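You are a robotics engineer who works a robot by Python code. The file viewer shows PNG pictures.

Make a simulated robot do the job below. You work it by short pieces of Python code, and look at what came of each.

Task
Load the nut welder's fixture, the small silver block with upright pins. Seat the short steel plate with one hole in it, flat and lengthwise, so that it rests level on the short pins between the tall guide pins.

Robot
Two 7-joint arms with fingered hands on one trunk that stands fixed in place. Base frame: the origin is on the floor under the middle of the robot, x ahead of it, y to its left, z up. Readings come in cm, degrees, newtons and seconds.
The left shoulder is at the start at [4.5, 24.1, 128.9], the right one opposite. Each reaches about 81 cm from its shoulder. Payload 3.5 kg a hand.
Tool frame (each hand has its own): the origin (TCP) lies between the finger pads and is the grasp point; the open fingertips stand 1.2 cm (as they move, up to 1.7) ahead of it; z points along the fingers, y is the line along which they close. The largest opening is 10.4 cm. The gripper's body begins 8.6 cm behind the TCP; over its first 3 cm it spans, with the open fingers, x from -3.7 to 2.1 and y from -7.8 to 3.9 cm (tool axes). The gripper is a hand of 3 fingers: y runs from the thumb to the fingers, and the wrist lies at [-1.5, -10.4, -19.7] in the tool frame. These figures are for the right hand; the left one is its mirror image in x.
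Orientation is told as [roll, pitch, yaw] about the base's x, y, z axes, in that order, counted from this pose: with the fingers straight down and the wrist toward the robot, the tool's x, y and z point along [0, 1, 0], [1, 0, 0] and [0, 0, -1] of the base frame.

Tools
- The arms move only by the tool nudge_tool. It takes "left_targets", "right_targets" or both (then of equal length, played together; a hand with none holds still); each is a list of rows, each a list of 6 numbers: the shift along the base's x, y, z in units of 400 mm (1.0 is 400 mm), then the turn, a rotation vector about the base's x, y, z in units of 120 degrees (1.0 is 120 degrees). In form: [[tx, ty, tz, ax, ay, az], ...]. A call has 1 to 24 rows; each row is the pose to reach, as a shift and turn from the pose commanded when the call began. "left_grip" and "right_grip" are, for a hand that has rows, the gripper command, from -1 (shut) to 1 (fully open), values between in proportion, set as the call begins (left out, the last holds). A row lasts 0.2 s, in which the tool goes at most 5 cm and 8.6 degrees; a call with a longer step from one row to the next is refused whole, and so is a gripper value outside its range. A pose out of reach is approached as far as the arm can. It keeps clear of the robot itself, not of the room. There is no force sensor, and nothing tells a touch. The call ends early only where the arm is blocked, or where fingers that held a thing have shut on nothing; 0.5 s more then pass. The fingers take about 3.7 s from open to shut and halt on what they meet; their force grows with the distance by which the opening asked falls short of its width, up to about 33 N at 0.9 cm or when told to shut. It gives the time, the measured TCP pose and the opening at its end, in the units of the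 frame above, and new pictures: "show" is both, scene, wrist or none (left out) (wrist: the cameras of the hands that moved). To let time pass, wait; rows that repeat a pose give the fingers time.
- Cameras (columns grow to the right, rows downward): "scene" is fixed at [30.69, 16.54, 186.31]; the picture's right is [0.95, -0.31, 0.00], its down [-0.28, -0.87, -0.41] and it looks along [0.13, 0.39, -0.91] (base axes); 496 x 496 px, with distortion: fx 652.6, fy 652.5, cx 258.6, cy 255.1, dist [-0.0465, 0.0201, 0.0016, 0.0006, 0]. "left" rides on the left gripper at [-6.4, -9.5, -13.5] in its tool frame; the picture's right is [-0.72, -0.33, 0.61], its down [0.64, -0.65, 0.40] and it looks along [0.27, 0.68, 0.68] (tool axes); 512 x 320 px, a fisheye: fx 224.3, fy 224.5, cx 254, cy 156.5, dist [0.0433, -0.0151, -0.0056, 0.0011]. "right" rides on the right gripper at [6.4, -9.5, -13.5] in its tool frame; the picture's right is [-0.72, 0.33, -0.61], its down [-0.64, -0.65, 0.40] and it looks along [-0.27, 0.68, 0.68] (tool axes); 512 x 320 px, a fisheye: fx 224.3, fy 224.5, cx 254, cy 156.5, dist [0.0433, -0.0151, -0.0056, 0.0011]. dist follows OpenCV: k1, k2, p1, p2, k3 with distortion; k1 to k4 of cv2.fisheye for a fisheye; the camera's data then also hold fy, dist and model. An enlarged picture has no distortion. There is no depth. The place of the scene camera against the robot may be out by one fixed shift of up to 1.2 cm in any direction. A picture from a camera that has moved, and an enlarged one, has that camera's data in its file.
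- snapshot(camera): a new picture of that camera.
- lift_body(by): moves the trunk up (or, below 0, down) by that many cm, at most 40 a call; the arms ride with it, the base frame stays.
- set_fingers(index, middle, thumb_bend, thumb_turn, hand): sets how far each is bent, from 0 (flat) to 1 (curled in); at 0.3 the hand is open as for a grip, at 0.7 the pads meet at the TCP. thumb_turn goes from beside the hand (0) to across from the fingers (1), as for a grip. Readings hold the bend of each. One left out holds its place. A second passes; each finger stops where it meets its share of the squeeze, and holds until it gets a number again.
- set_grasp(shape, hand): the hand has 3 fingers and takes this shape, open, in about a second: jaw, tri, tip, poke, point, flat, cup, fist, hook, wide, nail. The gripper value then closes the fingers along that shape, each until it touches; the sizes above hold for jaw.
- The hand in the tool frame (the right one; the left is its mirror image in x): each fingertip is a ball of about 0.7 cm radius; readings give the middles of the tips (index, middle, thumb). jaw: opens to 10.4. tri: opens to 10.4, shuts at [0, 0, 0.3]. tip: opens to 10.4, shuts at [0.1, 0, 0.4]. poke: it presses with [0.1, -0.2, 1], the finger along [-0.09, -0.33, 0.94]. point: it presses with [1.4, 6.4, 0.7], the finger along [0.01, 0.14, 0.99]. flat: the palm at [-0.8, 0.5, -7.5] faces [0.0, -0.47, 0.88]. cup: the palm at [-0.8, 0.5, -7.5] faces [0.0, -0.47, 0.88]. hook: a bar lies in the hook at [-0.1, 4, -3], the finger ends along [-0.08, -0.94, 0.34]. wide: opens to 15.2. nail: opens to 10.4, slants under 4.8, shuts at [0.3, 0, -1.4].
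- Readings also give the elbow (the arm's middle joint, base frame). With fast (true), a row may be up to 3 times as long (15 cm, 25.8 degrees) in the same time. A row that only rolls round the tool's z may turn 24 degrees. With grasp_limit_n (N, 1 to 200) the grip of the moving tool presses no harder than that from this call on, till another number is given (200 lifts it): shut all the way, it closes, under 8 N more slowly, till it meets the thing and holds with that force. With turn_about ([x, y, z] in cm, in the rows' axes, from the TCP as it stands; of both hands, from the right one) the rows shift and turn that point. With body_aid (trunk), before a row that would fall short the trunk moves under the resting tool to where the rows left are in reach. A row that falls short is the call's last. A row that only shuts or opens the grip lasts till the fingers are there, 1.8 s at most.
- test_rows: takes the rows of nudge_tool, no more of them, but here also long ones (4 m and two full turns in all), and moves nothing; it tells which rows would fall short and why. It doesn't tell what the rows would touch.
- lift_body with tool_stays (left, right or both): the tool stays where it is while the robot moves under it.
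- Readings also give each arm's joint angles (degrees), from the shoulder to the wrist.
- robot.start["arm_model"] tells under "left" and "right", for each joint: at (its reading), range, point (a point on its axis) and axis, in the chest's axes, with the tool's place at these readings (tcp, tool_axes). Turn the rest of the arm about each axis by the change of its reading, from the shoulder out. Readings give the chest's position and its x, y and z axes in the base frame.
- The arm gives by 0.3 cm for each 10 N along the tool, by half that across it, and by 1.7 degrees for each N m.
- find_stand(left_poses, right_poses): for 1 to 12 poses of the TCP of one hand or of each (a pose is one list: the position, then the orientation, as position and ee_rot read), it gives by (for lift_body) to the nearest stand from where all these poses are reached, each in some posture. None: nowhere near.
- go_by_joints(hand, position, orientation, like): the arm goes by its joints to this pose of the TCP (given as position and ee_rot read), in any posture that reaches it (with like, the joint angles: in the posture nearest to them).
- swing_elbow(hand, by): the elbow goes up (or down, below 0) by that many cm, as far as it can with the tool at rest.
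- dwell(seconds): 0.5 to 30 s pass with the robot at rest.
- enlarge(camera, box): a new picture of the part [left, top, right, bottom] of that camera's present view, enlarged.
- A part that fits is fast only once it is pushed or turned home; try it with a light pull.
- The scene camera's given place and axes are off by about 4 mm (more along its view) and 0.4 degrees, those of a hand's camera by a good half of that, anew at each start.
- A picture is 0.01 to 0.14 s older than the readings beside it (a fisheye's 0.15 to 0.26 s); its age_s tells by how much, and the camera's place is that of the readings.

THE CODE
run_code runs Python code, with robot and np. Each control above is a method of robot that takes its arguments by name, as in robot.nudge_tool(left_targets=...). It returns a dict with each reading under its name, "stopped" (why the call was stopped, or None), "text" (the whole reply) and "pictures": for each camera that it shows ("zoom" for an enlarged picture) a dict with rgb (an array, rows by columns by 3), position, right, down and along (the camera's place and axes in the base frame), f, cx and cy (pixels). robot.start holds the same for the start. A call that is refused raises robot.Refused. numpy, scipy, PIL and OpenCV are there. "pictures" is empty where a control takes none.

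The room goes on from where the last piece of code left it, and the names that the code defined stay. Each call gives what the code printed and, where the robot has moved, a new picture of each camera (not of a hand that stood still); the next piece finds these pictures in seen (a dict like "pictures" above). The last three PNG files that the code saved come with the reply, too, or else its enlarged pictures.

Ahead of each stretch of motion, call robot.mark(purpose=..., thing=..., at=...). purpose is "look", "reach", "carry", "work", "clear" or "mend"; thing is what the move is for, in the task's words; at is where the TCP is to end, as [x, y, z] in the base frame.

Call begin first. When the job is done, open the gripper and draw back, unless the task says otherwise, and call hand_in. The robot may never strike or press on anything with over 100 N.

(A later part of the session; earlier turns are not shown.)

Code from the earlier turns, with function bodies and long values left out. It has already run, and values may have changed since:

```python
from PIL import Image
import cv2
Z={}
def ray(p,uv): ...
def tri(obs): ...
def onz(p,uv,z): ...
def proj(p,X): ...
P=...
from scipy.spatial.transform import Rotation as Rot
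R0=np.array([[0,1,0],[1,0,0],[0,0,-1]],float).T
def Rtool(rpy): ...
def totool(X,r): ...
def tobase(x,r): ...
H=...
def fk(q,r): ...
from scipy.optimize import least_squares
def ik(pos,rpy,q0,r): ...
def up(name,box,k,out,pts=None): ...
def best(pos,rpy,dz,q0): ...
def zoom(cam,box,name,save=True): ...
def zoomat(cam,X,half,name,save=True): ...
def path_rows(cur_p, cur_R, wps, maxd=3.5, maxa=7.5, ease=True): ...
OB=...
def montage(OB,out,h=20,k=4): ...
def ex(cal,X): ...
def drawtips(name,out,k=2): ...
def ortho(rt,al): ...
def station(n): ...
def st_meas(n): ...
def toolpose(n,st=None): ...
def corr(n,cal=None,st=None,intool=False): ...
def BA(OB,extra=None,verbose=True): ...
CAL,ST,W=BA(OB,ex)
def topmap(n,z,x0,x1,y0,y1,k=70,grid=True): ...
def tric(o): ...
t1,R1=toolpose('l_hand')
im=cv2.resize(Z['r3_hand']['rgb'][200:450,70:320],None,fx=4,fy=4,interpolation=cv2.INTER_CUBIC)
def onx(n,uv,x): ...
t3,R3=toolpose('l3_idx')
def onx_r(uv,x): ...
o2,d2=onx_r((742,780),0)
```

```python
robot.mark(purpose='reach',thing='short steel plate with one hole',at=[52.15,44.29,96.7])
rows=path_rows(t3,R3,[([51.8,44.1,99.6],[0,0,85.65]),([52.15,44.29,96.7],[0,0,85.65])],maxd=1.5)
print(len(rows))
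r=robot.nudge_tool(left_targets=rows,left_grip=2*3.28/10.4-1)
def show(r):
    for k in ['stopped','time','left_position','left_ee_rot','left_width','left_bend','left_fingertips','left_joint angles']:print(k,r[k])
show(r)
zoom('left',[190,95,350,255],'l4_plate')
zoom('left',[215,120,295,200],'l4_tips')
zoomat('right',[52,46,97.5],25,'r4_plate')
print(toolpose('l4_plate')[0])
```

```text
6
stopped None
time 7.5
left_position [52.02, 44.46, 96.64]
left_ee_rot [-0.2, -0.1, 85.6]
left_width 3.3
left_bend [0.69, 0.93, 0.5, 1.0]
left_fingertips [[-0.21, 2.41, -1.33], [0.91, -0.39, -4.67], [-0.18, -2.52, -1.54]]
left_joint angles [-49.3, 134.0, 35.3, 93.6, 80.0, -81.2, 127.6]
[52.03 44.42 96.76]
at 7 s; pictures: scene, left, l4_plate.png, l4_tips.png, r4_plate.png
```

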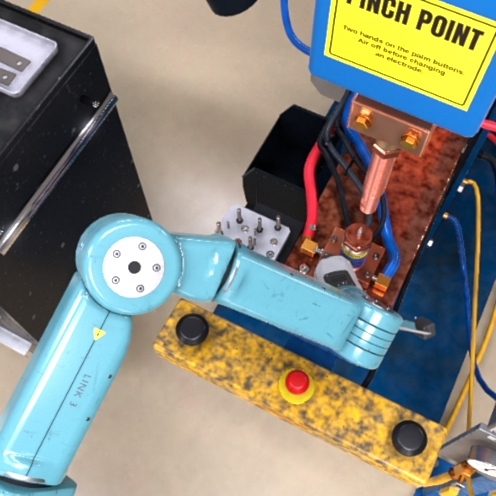

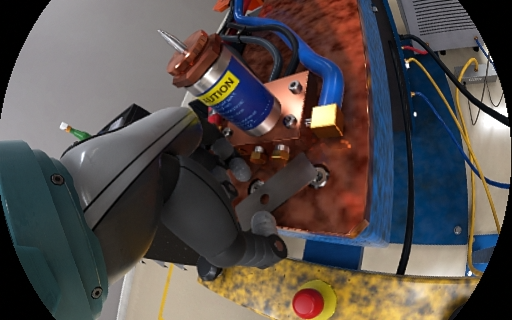

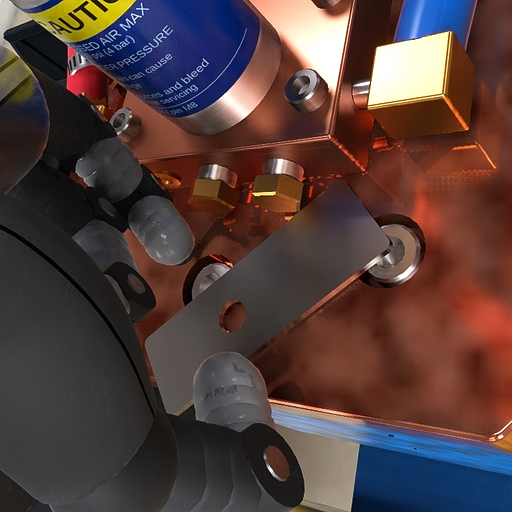

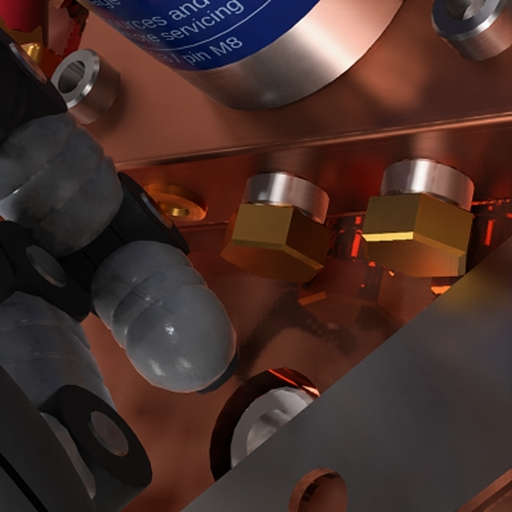

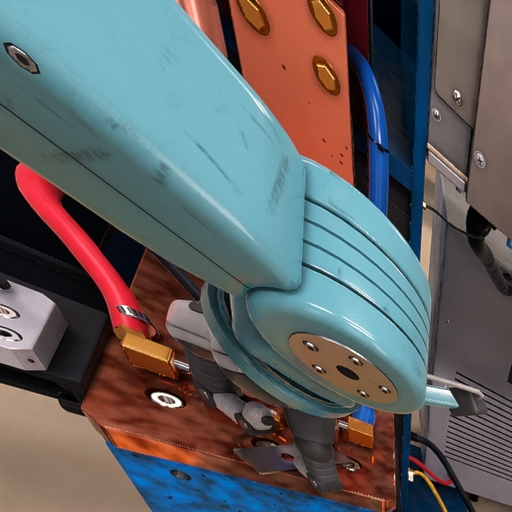

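```python
OB['hole'].append(('l4_plate',(232,317)))
OB['bolt_blk'].append(('l4_tips',(72,77)))
OB['bolt_blk2'].append(('l4_plate',(301,84)))
zoomat('left',W['lowpin'],25,'l4_pin',False)
print(proj(corr('l4_pin'),W['lowpin']))
montage({k:OB[k][-1:] for k in ['hole','bolt_blk','bolt_blk2']},'m1',h=35,k=4)
CAL,ST,W2=BA(OB,ex);W.update(W2)
t4,R4=toolpose('l4_plate');print(t4,Rot.from_matrix(R4@R0.T).as_euler('xyz',degrees=True))
print('hole in tool',R4.T@(W['hole']-t4))
print([t4+R4@np.array(t) for t in r['left_fingertips']])
im=topmap('l4_plate',W['hole'][2],48,59,41.5,49);Image.fromarray((255*(im/255.)**0.7).astype(np.uint8)).save('t1.png')
drawtips('l4_plate','t2')
```

```text
[267.14 277.1 ]
chi2 32.728687892077986 {'left': array([ 0.01, -0.02,  0.17,  0.21,  0.02, -0.03]), 'right': array([ 0.12, -0.03,  0.15, -0.02,  0.16,  0.  ]), 'scene': array([ 0.51, -0.05, -0.78,  0.11,  0.14,  0.06])} [0.05 0.05 0.09 0.11 0.1  0.12 0.12 0.12 0.12 0.12 0.12 0.12 0.35 0.33
 0.26 0.2  0.21 0.14]
['left', '31.95', '48.76', '129.97'] [ 0.   -0.04  0.02 -0.06 -0.03  0.  ]
['left', '32.04', '48.58', '120.07'] [ 0.02 -0.02  0.02  0.01  0.01 -0.03]
['left', '49.58', '42.87', '103.44'] [-0.08  0.07 -0.06  0.01  0.01 -0.  ]
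['left', '52.02', '44.46', '96.64'] [-0.01  0.04  0.01  0.01  0.    0.  ]
['right', '40.2', '7.23', '117.1'] [ 0.06 -0.05 -0.03 -0.02  0.01 -0.06]
['right', '40.22', '7.25', '126.91'] [ 0.    0.01  0.02 -0.01 -0.03  0.03]
hole [52.39 44.33 96.87] [0.06 0.07 0.11] [0.02, 0.02, 0.01, 0.03, 0.0, 0.02, 0.01]
boltL [49.79 50.96 96.57] [0.06 0.07 0.11] [0.01, 0.02, 0.01, 0.01, 0.03]
bolt_blk [53.21 51.05 99.12] [0.06 0.08 0.11] [0.01, 0.01, 0.01, 0.01, 0.01, 0.01]
bolt_blk2 [57.85 46.38 99.13] [0.07 0.08 0.11] [0.02, 0.01, 0.01, 0.01, 0.02, 0.01]
lowpin [ 56.54  49.44 109.13] [0.08 0.09 0.1 ] [0.03, 0.04, 0.05, 0.04, 0.06]
A [ 39.17  59.4  102.36] [0.08 0.09 0.13] [0.01, 0.01]
B [ 42.67  60.64 102.36] [0.08 0.09 0.13] [0.01, 0.0]
C [ 45.08  58.22 102.35] [0.08 0.08 0.12] [0.01, 0.02, 0.02]
D [ 47.8   57.68 102.36] [0.08 0.08 0.12] [0.01, 0.01, 0.01]
E [ 42.81  55.73 102.35] [0.08 0.08 0.12] [0.01, 0.01, 0.01]
s1 [ 40.72  60.09 100.43] [0.09 0.1  0.17] [0.02, 0.0, 0.01]
w1 [43.04 59.07 98.59] [0.08 0.09 0.13] [0.01, 0.01, 0.01]
red [41.33 57.36 98.58] [0.07 0.08 0.13] [0.01, 0.01, 0.01]
w2 [46.52 55.64 98.59] [0.08 0.08 0.13] [0.01, 0.01, 0.01]
g [45.34 53.91 98.59] [0.08 0.08 0.13] [0.01, 0.0, 0.01]
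dot [45.21 52.69 97.93] [0.08 0.08 0.14] [0.02, 0.02, 0.01]
[52.02 44.45 96.77] [-0.15 -0.09 85.59]
hole in tool [-0.38 -0.1  -0.1 ]
[array([52.41, 46.84, 98.11]), array([ 51.07,  44.13, 101.44]), array([52.  , 41.93, 98.31])]
at 7 s; pictures: m1.png, t1.png, t2.png
```

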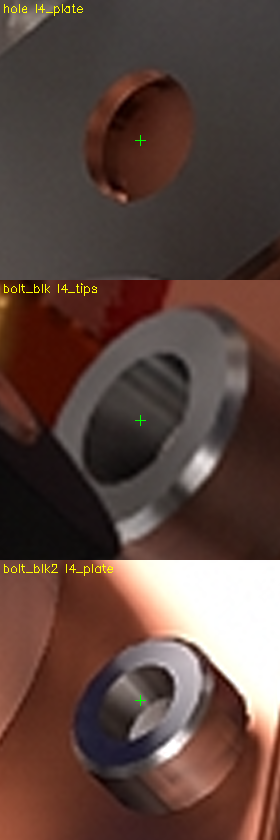

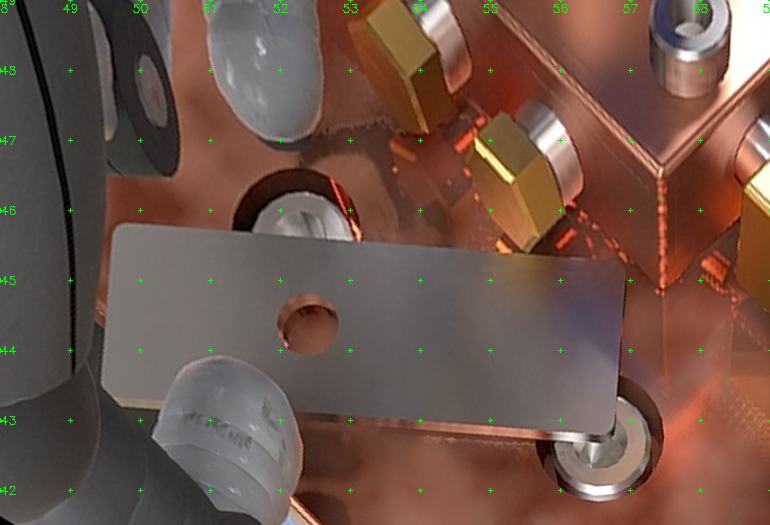

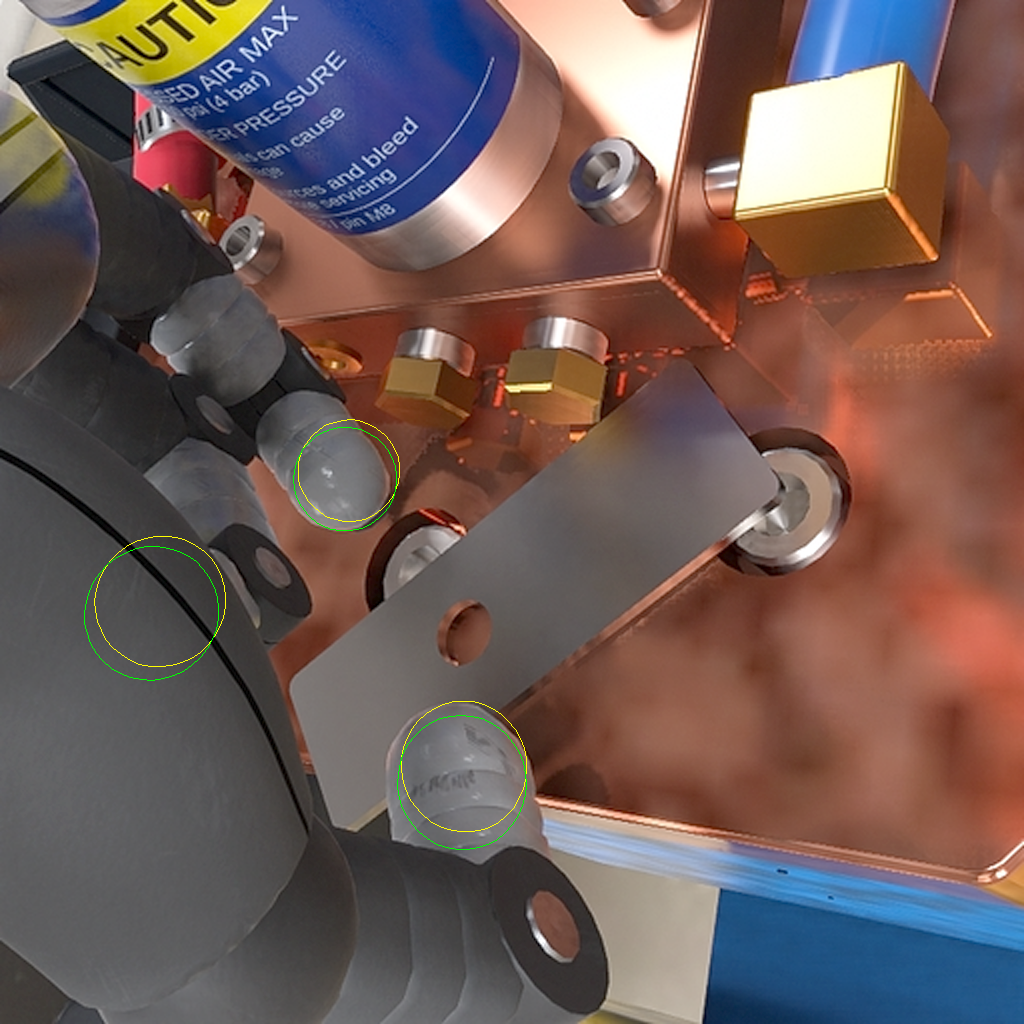

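```python
robot.mark(purpose='reach',thing='short steel plate with one hole',at=[52.27,44.38,96.05])
def row(d,a=(0,0,0)): return [float(x) for x in np.r_[np.array(d)/40,np.array(a)/120]]
r=robot.nudge_tool(left_targets=[row([0.22,-0.07,-0.4]),row([0.25,-0.07,-0.72])])
show(r)
zoom('left',[190,95,350,255],'l5_plate')
zoom('left',[215,120,295,200],'l5_tips',False)
def bright(n,out,k=2,g=0.6):
    im=cv2.resize(Z[n]['rgb'],None,fx=k,fy=k,interpolation=cv2.INTER_CUBIC);Image.fromarray((255*(im/255.)**g).astype(np.uint8)).save(out+'.png')
bright('l5_tips','t1')
print(toolpose('l5_plate')[0],fk(r['left_joint angles'],r)[0])
print(proj(corr('l5_plate'),W['hole']),proj(corr('l5_plate'),W['bolt_blk2']))
```

```text
stopped None
time 8.2
left_position [52.35, 44.35, 95.93]
left_ee_rot [-0.2, -0.2, 85.8]
left_width 3.3
left_bend [0.69, 0.93, 0.5, 1.0]
left_fingertips [[-0.21, 2.41, -1.33], [0.91, -0.39, -4.67], [-0.18, -2.52, -1.54]]
left_joint angles [-50.6, 134.8, 35.4, 92.8, 79.8, -80.4, 128.2]
[52.36 44.24 96.  ] [52.38 44.25 95.83]
[202.17 310.91] [270.93  73.78]
at 8 s; pictures: scene, left, l5_plate.png, t1.png
```

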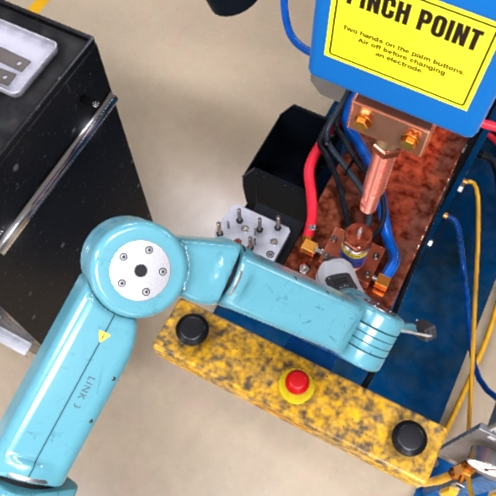

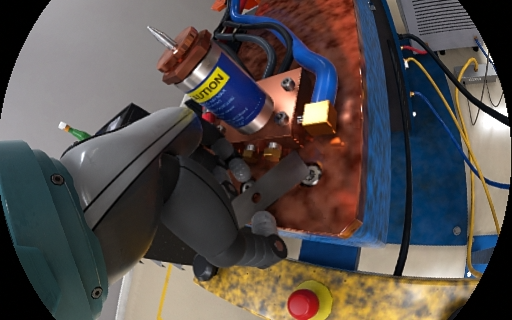

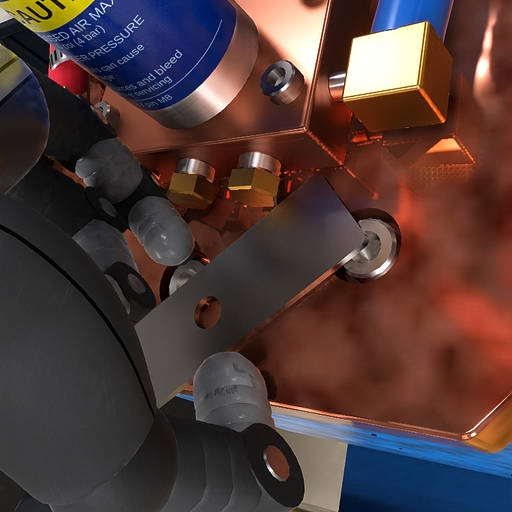

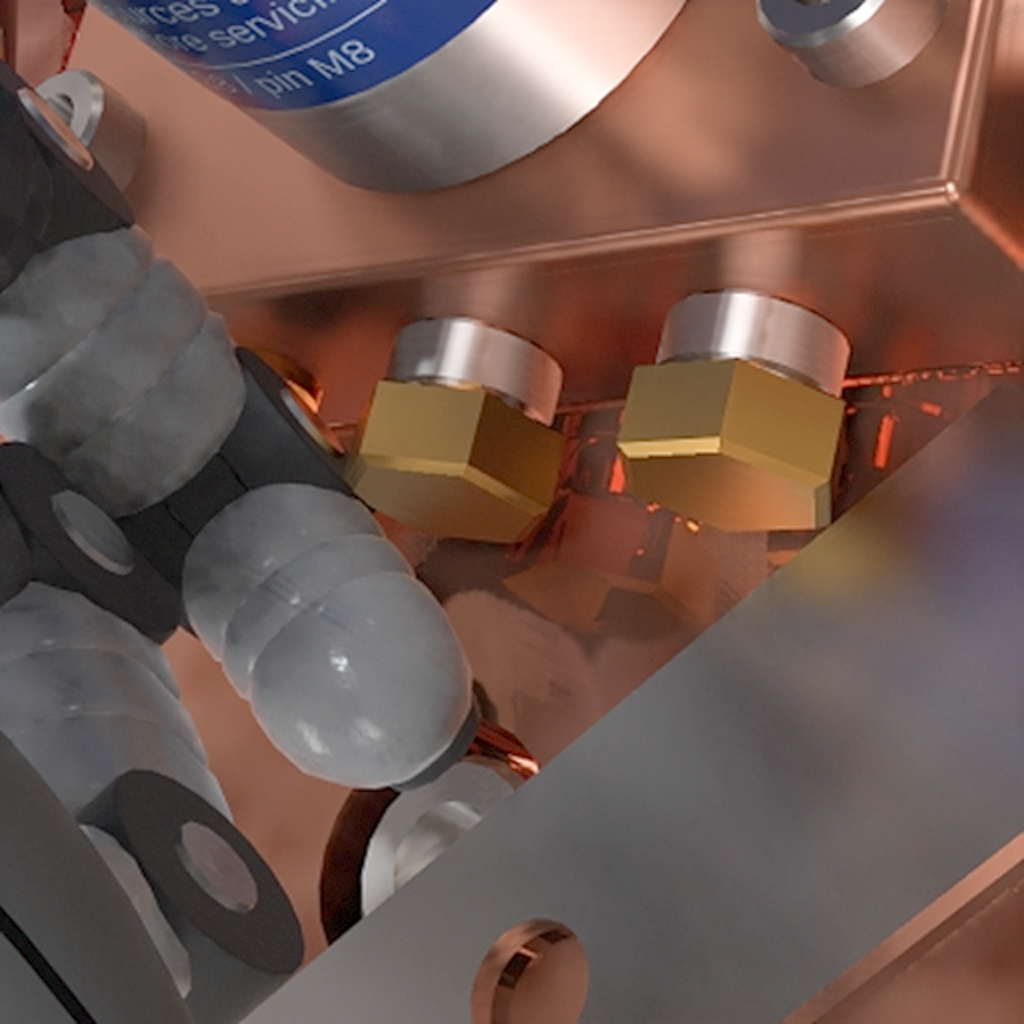

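```python
def pnp(n,obs,useR=True):
    t0,R0_=toolpose(n,{})
    def f(x):
        Rt=Rot.from_rotvec(np.radians(x[3:])).as_matrix()@R0_;res=[]
        for m,X,uv in obs:
            res+=list(proj(corr(m,intool=True),Rt.T@(X-t0-x[:3]))-uv)
        return np.r_[res,x[3:]/0.1,x[:3]/0.15]
    s=least_squares(f,np.zeros(6));ST[station(n)]=s.x
    print('pnp',t0+s.x[:3],s.x,s.fun[:-6]);return toolpose(n)
X,e=tric([('l4_plate',(366,172)),('l3_plate',(445,72)),('s_plate',(375,202)),('r_plate',(386,266))]);print('platen corner',X,e)
X,e=tric([('l4_plate',(330,136)),('l3_plate',(412,23)),('s_plate',(386,175)),('l2_plate',(175,126)),('r_plate',(386,240))]);print('blk corner',X,e);W['blkFR']=X
t5,R5=pnp('l5_plate',[('l5_plate',W['hole'],(208,312.5)),('l5_plate',W['bolt_blk2'],(278,74.5)),('l5_tips',W['blkFR'],(475.5,94))])
montage({'a':[('l5_plate',(208,312.5)),('l5_plate',(278,74.5)),('l5_tips',(475.5,94))],'b':[('l4_plate',(366,172)),('l3_plate',(445,72)),('s_plate',(375,202)),('r_plate',(386,266))]},'m1',h=30,k=4)
print('hole in tool',R5.T@(W['hole']-t5))
c=t5+R5@np.array(r['left_fingertips'][0]);print(c)
for zp in [96.4,96.5,96.6,96.7]:
    m=c.copy();m[2]=2*zp-c[2];print(zp,proj(corr('l5_tips'),m)*2, 2*Z['l5_tips']['f']*0.72/np.linalg.norm(m-corr('l5_tips')['position']))
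print(proj(corr('l5_tips'),c)*2)
```

```text
platen corner [57.47 44.89 96.75] [0.02, 0.05, 0.07, 0.03]
blk corner [57.54 44.97 98.57] [0.08, 0.04, 0.07, 0.08, 0.1]
pnp [52.36 44.22 96.17] [-0.01 -0.02  0.17  0.01  0.03  0.  ] [-2.02 -0.46 -3.64  2.45  2.39 -0.92]
hole in tool [-0.03  0.11 -0.7 ]
[52.74 46.6  97.51]
96.4 [570.15 781.53] 103.69728154618518
96.5 [552.78 771.71] 104.47777589010924
96.6 [535.16 761.76] 105.26478929775735
96.7 [517.29 751.67] 106.05822706748489
[362.06 663.98]
at 8 s; pictures: m1.png
```

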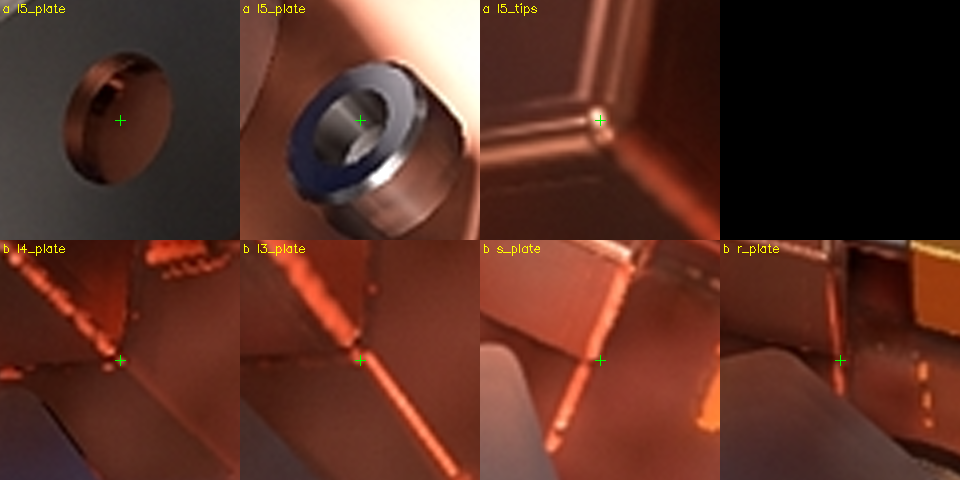

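```python
robot.mark(purpose='reach',thing='short steel plate with one hole',at=[52.33,44.3,95.95])
r=robot.nudge_tool(left_targets=[row([0,0.03,-0.16])])
show(r)
zoom('left',[190,95,350,255],'l6_plate',False)
zoom('left',[215,120,295,200],'l6_tips',False)
bright('l6_tips','t1')
print(toolpose('l6_plate')[0],fk(r['left_joint angles'],r)[0])
def track(a,b,pts,w=31):
    g=lambda n:cv2.cvtColor(Z[n]['rgb'],cv2.COLOR_RGB2GRAY)
    p=np.array(pts,'f').reshape(-1,1,2)
    q,st,er=cv2.calcOpticalFlowPyrLK(g(a),g(b),p,None,winSize=(w,w),maxLevel=2)
    return (q-p).reshape(-1,2)
print(track('l5_plate','l6_plate',[(208,312),(278,74),(375,235),(160,235),(276,460)]))
print('expected for 0.16 down',[proj(corr('l5_plate'),W[k]+[0,-0.03,0.16])-proj(corr('l5_plate'),W[k]) for k in ['hole','bolt_blk2']])
```

```text
stopped None
time 8.7
left_position [52.37, 44.36, 95.88]
left_ee_rot [-0.3, -0.5, 85.8]
left_width 3.34
left_bend [0.7, 0.93, 0.5, 1.0]
left_fingertips [[-0.17, 2.35, -1.3], [0.91, -0.39, -4.67], [-0.18, -2.52, -1.54]]
left_joint angles [-50.8, 134.9, 35.4, 92.6, 79.8, -80.4, 128.4]
[52.28 44.29 95.93] [52.29 44.37 95.77]
[[-1.42 -0.61]
 [-1.04 -1.52]
 [-1.05 -0.73]
 [-0.2   0.46]
 [ 0.03  0.04]]
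expected for 0.16 down [array([-3.31, -0.92]), array([-3.  , -2.96])]
at 9 s; pictures: scene, t1.png
```

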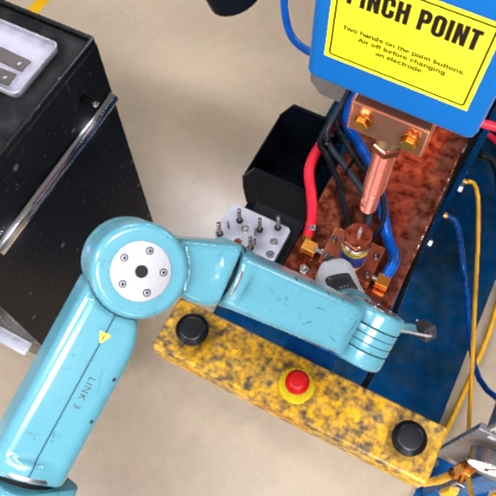

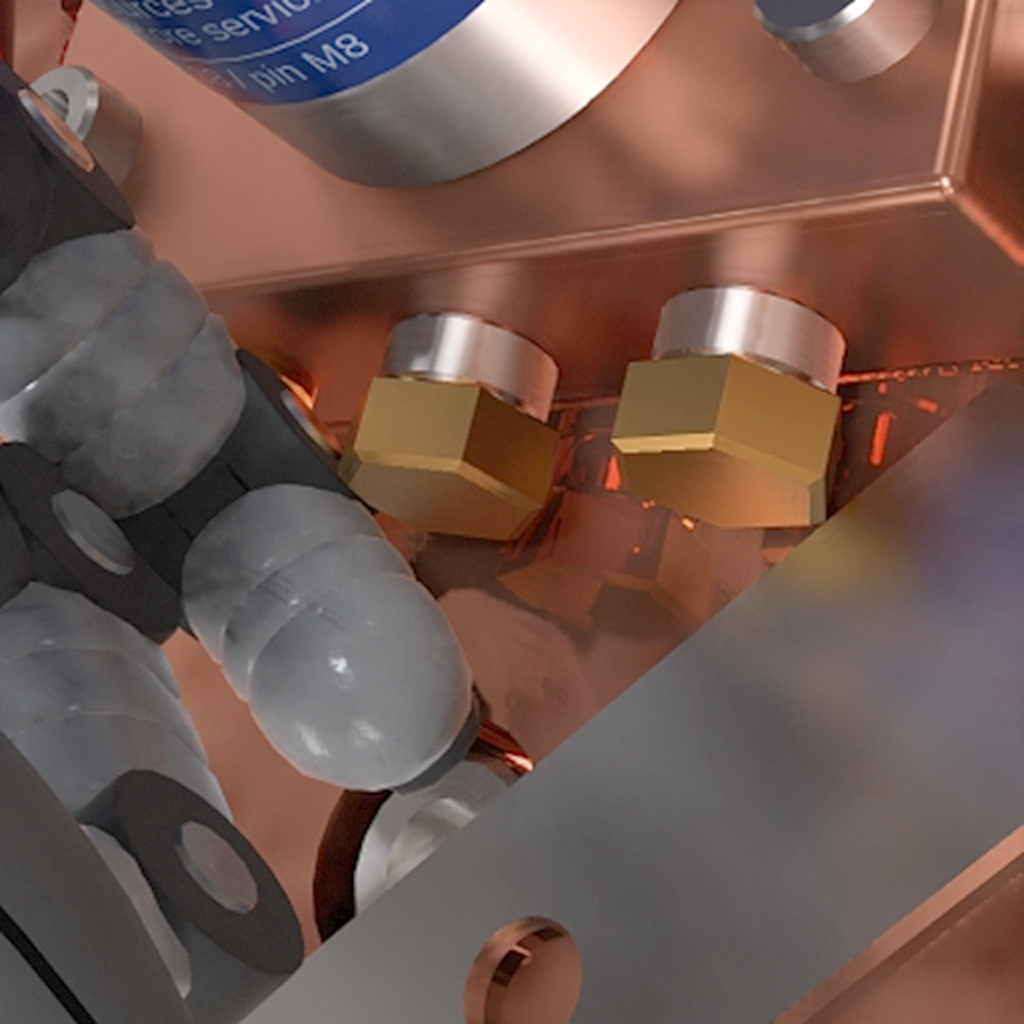

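```python
robot.mark(purpose='reach',thing='short steel plate with one hole',at=[52.33,44.3,95.95])
r=robot.nudge_tool(left_targets=[row([0,0,0])],left_grip=-1,grasp_limit_n=5)
print(r['text'])
zoom('left',[190,95,350,255],'l7_plate',False)
bright('l7_plate','t1')
zoomat('right',[52,46,97.5],25,'r7_plate',False)
up('r7_plate',[190,370,390,510],5,'t2')
```

```text
time: 10.2
left_position: [52.34, 44.48, 95.77]
left_ee_rot: [-0.3, -0.3, 85.9]
left_width: 2.03
left_shape: nail
left_bend: [0.72, 0.96, 0.5, 1.0]
left_fingertips: [[-0.29, 1.77, -1.34], [0.93, -0.42, -5.1], [-0.33, -1.9, -1.55]]
left_joint angles: [-50.8, 134.8, 35.4, 92.4, 79.8, -80.3, 128.1]
left_elbow: [27.55, 44.57, 128.3]
right_position: [40.21, 7.25, 116.99]
right_ee_rot: [0.0, 0.0, 0.0]
right_width: 10.35
right_shape: jaw
right_bend: [0.3, 0.3, 0.3, 0.97]
right_fingertips: [[0.62, 5.84, 0.32], [-1.07, 5.87, 0.4], [-0.01, -5.89, 0.19]]
right_joint angles: [125.8, 1.1, -80.2, 100.3, -97.6, 101.0, -82.4]
right_elbow: [33.62, -21.89, 133.27]
left joints allow a turn about the tool's z of: [90.0, -50.0]
trunk travel left (down, up): [-28.5, 46.9]
chest position: [4.97, 0.03, 119.0]
chest axes: [[0.9902, 0.0, -0.1396], [0.0, 1.0, 0.0], [0.1396, 0.0, 0.9902]]
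at 10 s; pictures: scene, left, t1.png, t2.png
```

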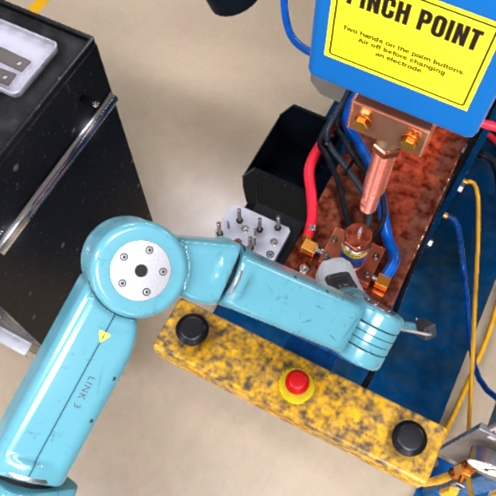

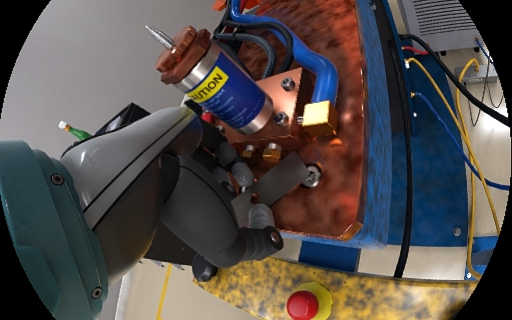

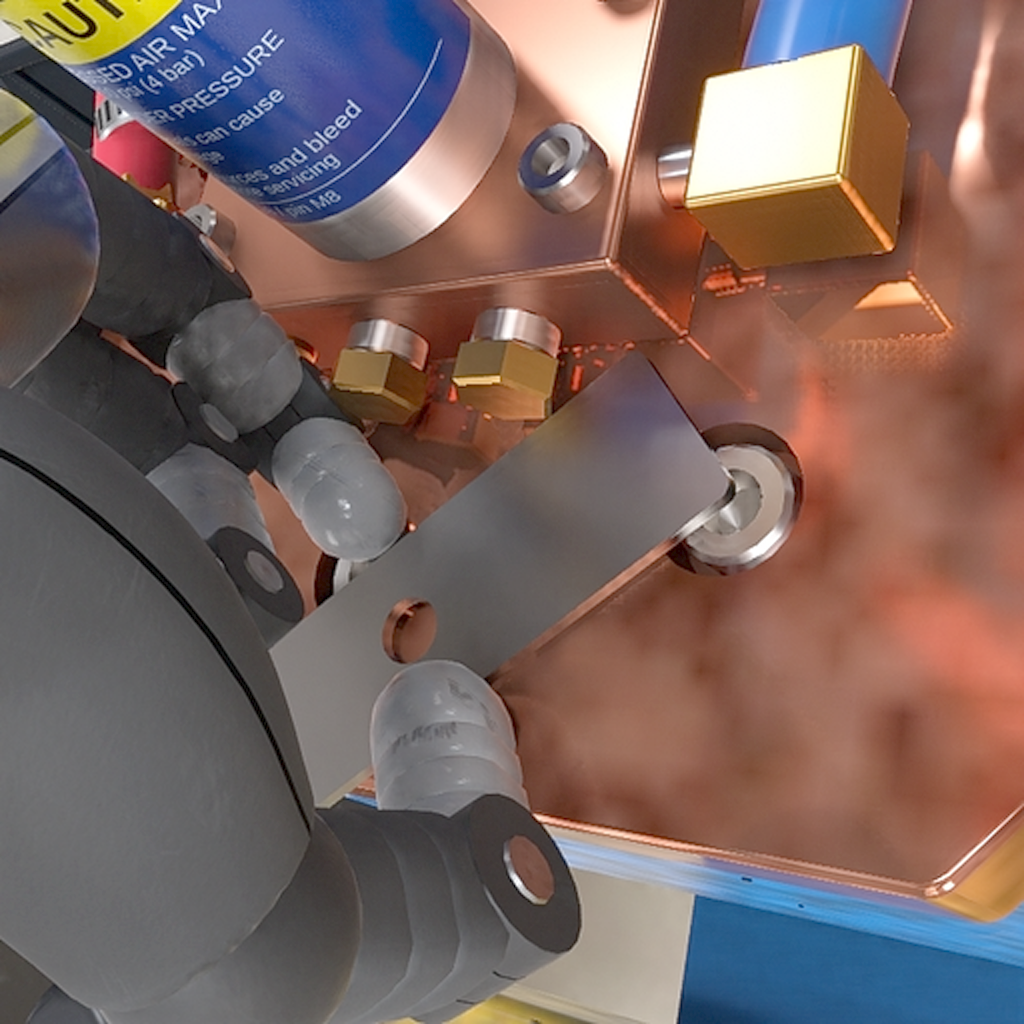

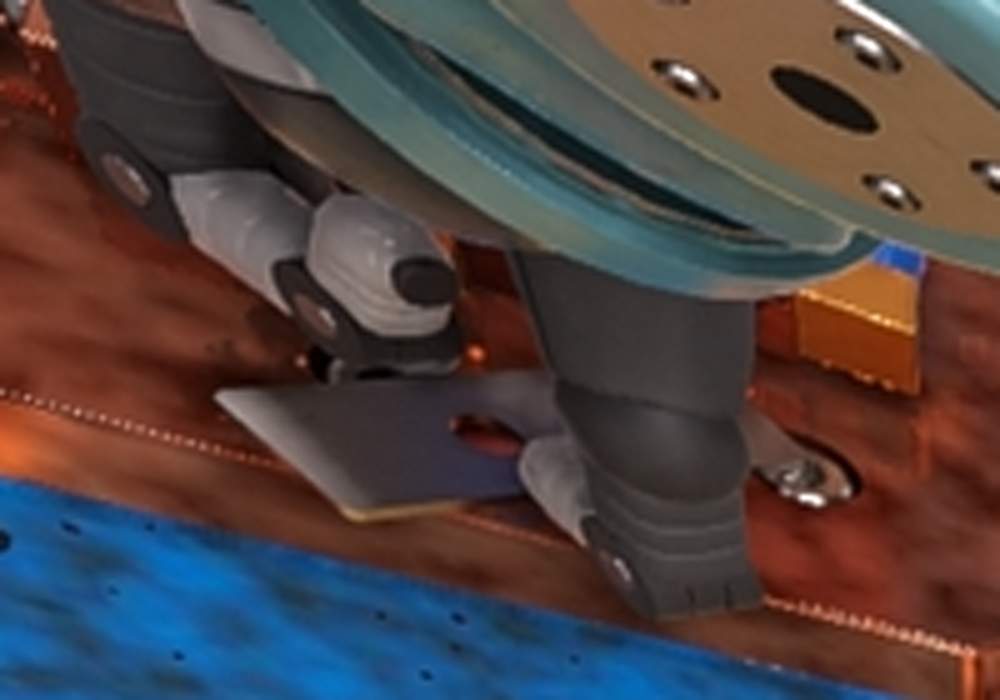

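```python
robot.mark(purpose='carry',thing='short steel plate with one hole',at=[51.9,43.8,99.5])
r=robot.nudge_tool(left_targets=[row([0,-0.28,0.25]),row([-0.1,-0.5,1.0]),row([-0.15,-0.55,1.8]),row([-0.25,-0.55,2.6]),row([-0.45,-0.55,3.5])])
show(r)
zoom('left',[190,95,350,255],'l8_plate',False)
bright('l8_plate','t1')
zoomat('right',[52,46,97.5],25,'r8_plate',False)
up('r8_plate',[190,350,390,490],5,'t2')
```

```text
stopped None
time 11.7
left_position [51.83, 43.85, 99.04]
left_ee_rot [-0.3, -0.1, 85.5]
left_width 1.96
left_bend [0.72, 0.97, 0.5, 1.0]
left_fingertips [[-0.22, 1.75, -1.3], [0.84, -0.42, -5.36], [-0.22, -1.92, -1.51]]
left_joint angles [-45.7, 134.1, 35.8, 94.9, 81.9, -83.9, 126.4]
at 12 s; pictures: scene, left, t1.png, t2.png
```

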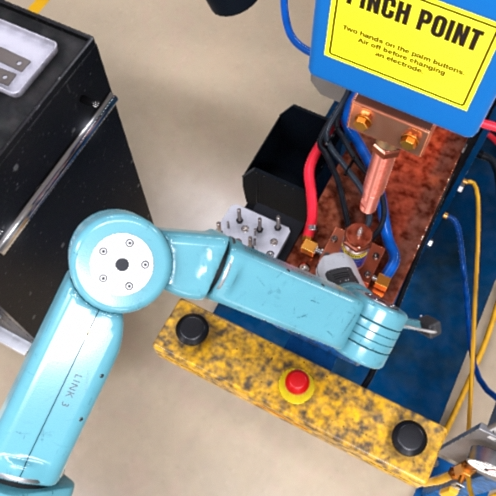

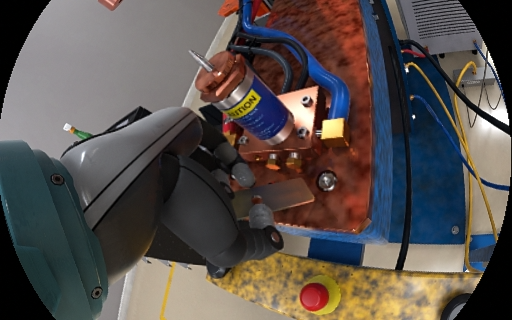

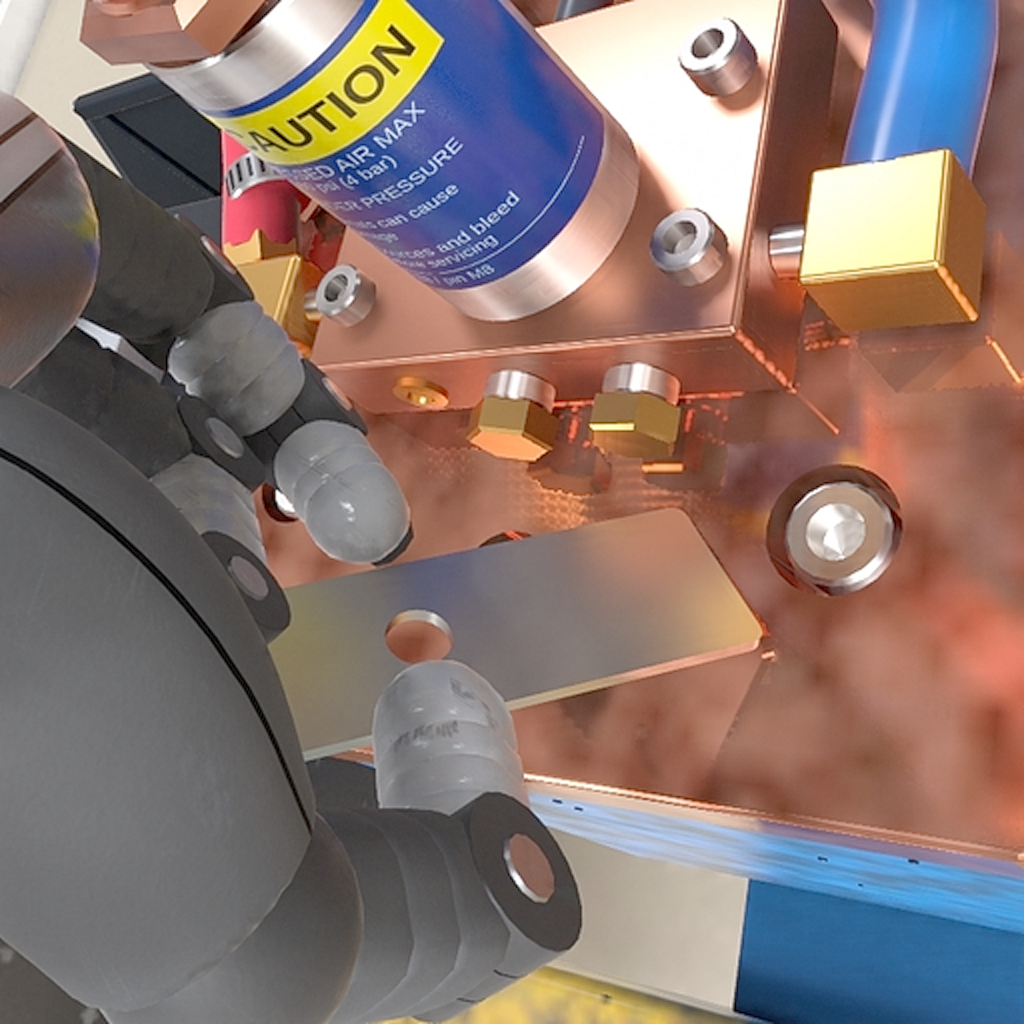

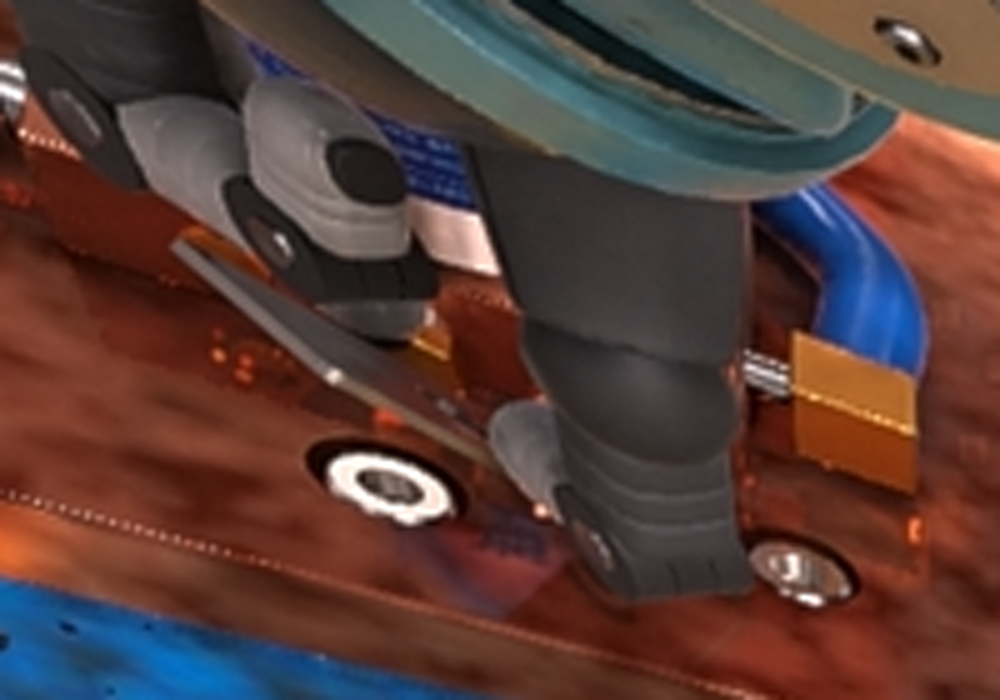

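```python
PL,PW,PT,HO=7.38,2.48,0.16,-0.78
# plate frame: x along the length toward the long end, y toward the index side, z up; top face at z=0
def fitplate(pts,edges,x0,prior=None):
    def f(x):
        Rp=Rot.from_euler('xyz',x[3:],degrees=True).as_matrix();res=[]
        for p,X,uv,s in pts: res+=list((proj(p,x[:3]+Rp@np.array(X))-uv)/s)
        for p,(Xa,Xb),uv,s in edges:
            a=proj(p,x[:3]+Rp@np.array(Xa));b=proj(p,x[:3]+Rp@np.array(Xb));d=(b-a)/np.linalg.norm(b-a);e=np.array(uv)-a
            res.append((d[0]*e[1]-d[1]*e[0])/s)
        if prior: res+=list(prior(x))
        return np.array(res)
    s=least_squares(f,x0);print('plate',s.x,'sd',np.sqrt(np.diag(np.linalg.inv(s.jac.T@s.jac))),'rms',np.sqrt(np.mean(s.fun**2)));return s.x
BK=((-PL/2,PW/2,0),(PL/2,PW/2,0));FR=((-PL/2,-PW/2,0),(PL/2,-PW/2,0));EN=((PL/2,-PW/2,0),(PL/2,PW/2,0));SE=((-PL/2,-PW/2,0),(-PL/2,PW/2,0))
h=lambda u,v:((u+.5)/2-.5,(v+.5)/2-.5)
t8,R8=pnp('l8_plate',[('l8_plate',W['bolt_blk'],h(337,289)),('l8_plate',W['bolt_blk2'],h(680,238)),('l8_plate',W['blkFR'],h(735,329))])
p=corr('l8_plate');pr=corr('r8_plate');g=lambda u,v:(190+(u+.5)/5-.5,350+(v+.5)/5-.5)
x=fitplate([(p,(HO,0,0),h(419,636),1),(pr,(-PL/2,PW/2,0),g(174,236),2),(pr,(-PL/2,-PW/2,0),g(335,370),2)],
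 [(p,BK,h(300,585),1),(p,BK,h(660,509),1),(p,EN,h(697,528),1),(p,EN,h(753,615),1),(p,FR,h(740,642),1),(p,FR,h(520,697),1),(p,FR,h(315,748),1)],[52.5,44,99.5,0,35,-4])
Rp=Rot.from_euler('xyz',x[3:],degrees=True).as_matrix()
for c in [(PL/2,PW/2,-PT),(PL/2,-PW/2,-PT),(-PL/2,PW/2,0),(-PL/2,-PW/2,0),(HO,0,0),(0,0,0)]:print(c,x[:3]+Rp@c,R8.T@(x[:3]+Rp@c-t8))
```

```text
pnp [51.91 43.8  99.34] [ 0.08 -0.06  0.14  0.01 -0.    0.02] [-0.68  0.29 -0.56  0.    1.07 -0.32]
plate [52.5  43.68 99.43 -1.51 44.85 -4.78] sd [0.03 0.06 0.09 1.08 0.61 0.65] rms 0.7362480770199423
(3.69, 1.24, -0.16) [55.07 44.7  96.69] [-3.07  1.15  2.67]
(3.69, -1.24, -0.16) [54.91 42.23 96.74] [-3.1  -1.33  2.62]
(-3.69, 1.24, 0) [ 49.97  45.14 102.01] [ 2.03  1.19 -2.67]
(-3.69, -1.24, 0) [ 49.81  42.66 102.05] [ 2.   -1.29 -2.72]
(-0.78, 0, 0) [51.95 43.73 99.98] [-0.04 -0.07 -0.64]
(0, 0, 0) [52.5  43.68 99.43] [-0.59 -0.07 -0.08]
at 12 s; pictures: none, as the robot has not moved
```

```python
E=[onz(corr('l3_plate'),uv,96.70) for uv in [(10,346),(120,356),(260,367),(500,388)]]+[onz(corr('s_plate'),uv,96.70) for uv in [(5,246),(100,290),(200,336),(390,425)]]
for e in E:print(e,e[0]+e[1])
print(onz(corr('s_all'),(197,306),96.7),onz(corr('s_all'),(410,408),96.7))
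Image.fromarray(np.hstack([topmap('l3_wide',96.70,44,56,40,54,k=45),topmap('s_all',96.70,44,56,40,54,k=45)])).save('t1.png')
for k,uv in [('s2',(257.3,173.5)),('s3',(255.7,233.5))]:
    W[k]=onz(corr('s_fix6'),uv,W['s1'][2])
d=(W['E']-W['A'])+(W['C']-W['B']);d[2]=0;U=d/np.linalg.norm(d);N=np.array([-U[1],U[0],0]);print(np.degrees(np.arctan2(U[1],U[0])))
for k in ['A','B','C','D','E','s1','s2','s3']:print(k,round(W[k]@U,2),round(W[k]@N,2),round(W[k][2],2))
for uv in [(97.5,166),(258,207.5),(256.5,268)]:
    X=onz(corr('s_fix6'),uv,98.65);print('base',X@U,X@N)
print([round(e@N,2) for e in E])
rows=path_rows(t8,R8,[([50.5,44.9,97.95],[0,0,71]),([48.8,46.6,96.5],[0,0,44.8])],maxd=1.0,maxa=5.5)
print(len(rows),robot.test_rows(left_targets=rows)['text'])
```

```text
[47.05 46.88 96.7 ] 93.932009322753
[49.05 44.91 96.7 ] 93.9653240839688
[51.24 42.81 96.7 ] 94.04670207327146
[54.22 39.89 96.7 ] 94.10939429523658
[47.08 46.92 96.7 ] 93.9961943298268
[49.19 44.84 96.7 ] 94.02914122058652
[51.38 42.69 96.7 ] 94.07547939316072
[55.47 38.63 96.7 ] 94.10162509372975
[45.06 49.48 96.7 ] [55.83 38.57 96.7 ]
-45.17040425772792
A -14.51 69.66 102.36
B -12.93 73.01 102.36
C -9.51 73.02 102.35
D -7.21 74.56 102.36
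E -9.35 69.65 102.35
s1 -13.91 71.24 100.43
s2 -9.76 72.05 100.43
s3 -9.03 70.56 100.43
base -13.883021941318976 71.1757124935125
base -9.719524673894842 71.99569878038372
base -8.977569304343504 70.47505525931066
[np.float64(66.42), np.float64(66.45), np.float64(66.52), np.float64(66.58), np.float64(66.47), np.float64(66.5), np.float64(66.54), np.float64(66.58)]
9 every row is in reach
left fingertips at the last pose, as now bent (base frame): [[50.2, 47.7, 97.6], [47.9, 47.0, 101.7], [47.6, 45.2, 97.8]]
at 12 s; pictures: scene, t1.png
```

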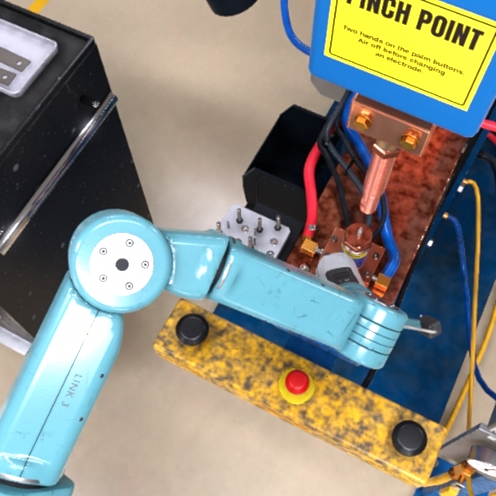

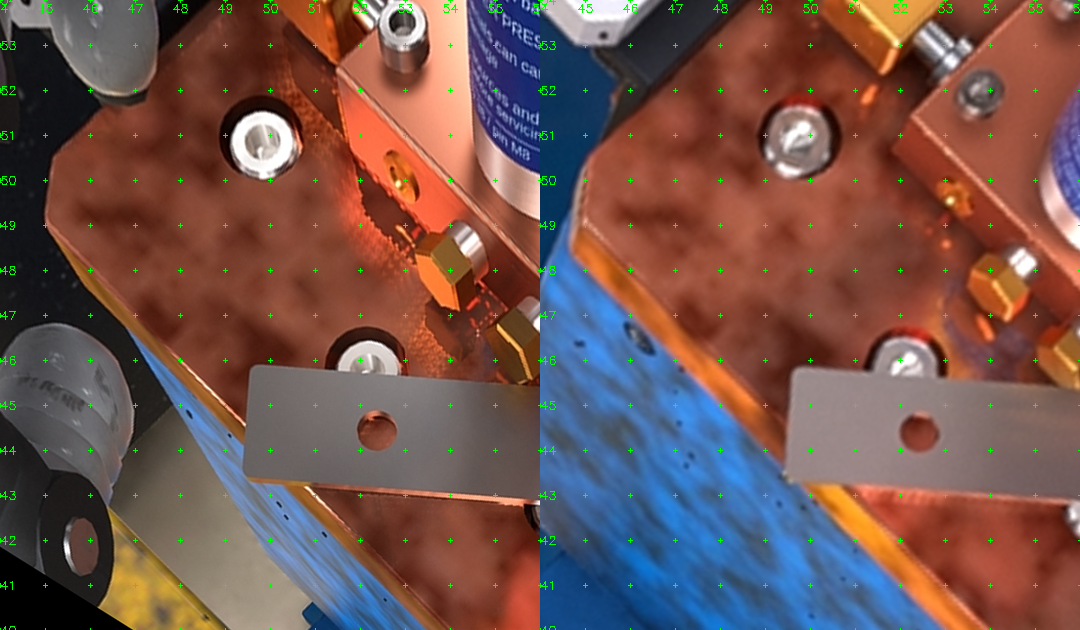

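```python
robot.mark(purpose='mend',thing='short steel plate with one hole',at=[48.8,46.6,96.2])
rows=path_rows(t8,R8,[([50.5,44.9,97.95],[0,0,71]),([48.9,46.5,96.7],[0,0,47]),([48.8,46.6,96.2],[0,0,45.3])],maxd=1.0,maxa=5.5)
r=robot.nudge_tool(left_targets=rows)
show(r)
zoom('left',[190,95,350,255],'l9_plate',False)
bright('l9_plate','t1')
zoomat('right',[49,46,97.5],25,'r9_plate')
zoomat('scene',[49,46,98.5],41,'s9_plate')
```

```text
stopped None
time 14.0
left_position [48.76, 46.8, 96.06]
left_ee_rot [0.2, 0.1, 45.4]
left_width 1.97
left_bend [0.72, 0.97, 0.5, 1.0]
left_fingertips [[-0.22, 1.75, -1.3], [0.84, -0.42, -5.36], [-0.22, -1.92, -1.51]]
left_joint angles [-34.2, 111.1, 26.1, 111.9, 58.1, -65.3, 94.1]
at 14 s; pictures: scene, left, t1.png, r9_plate.png, s9_plate.png
```

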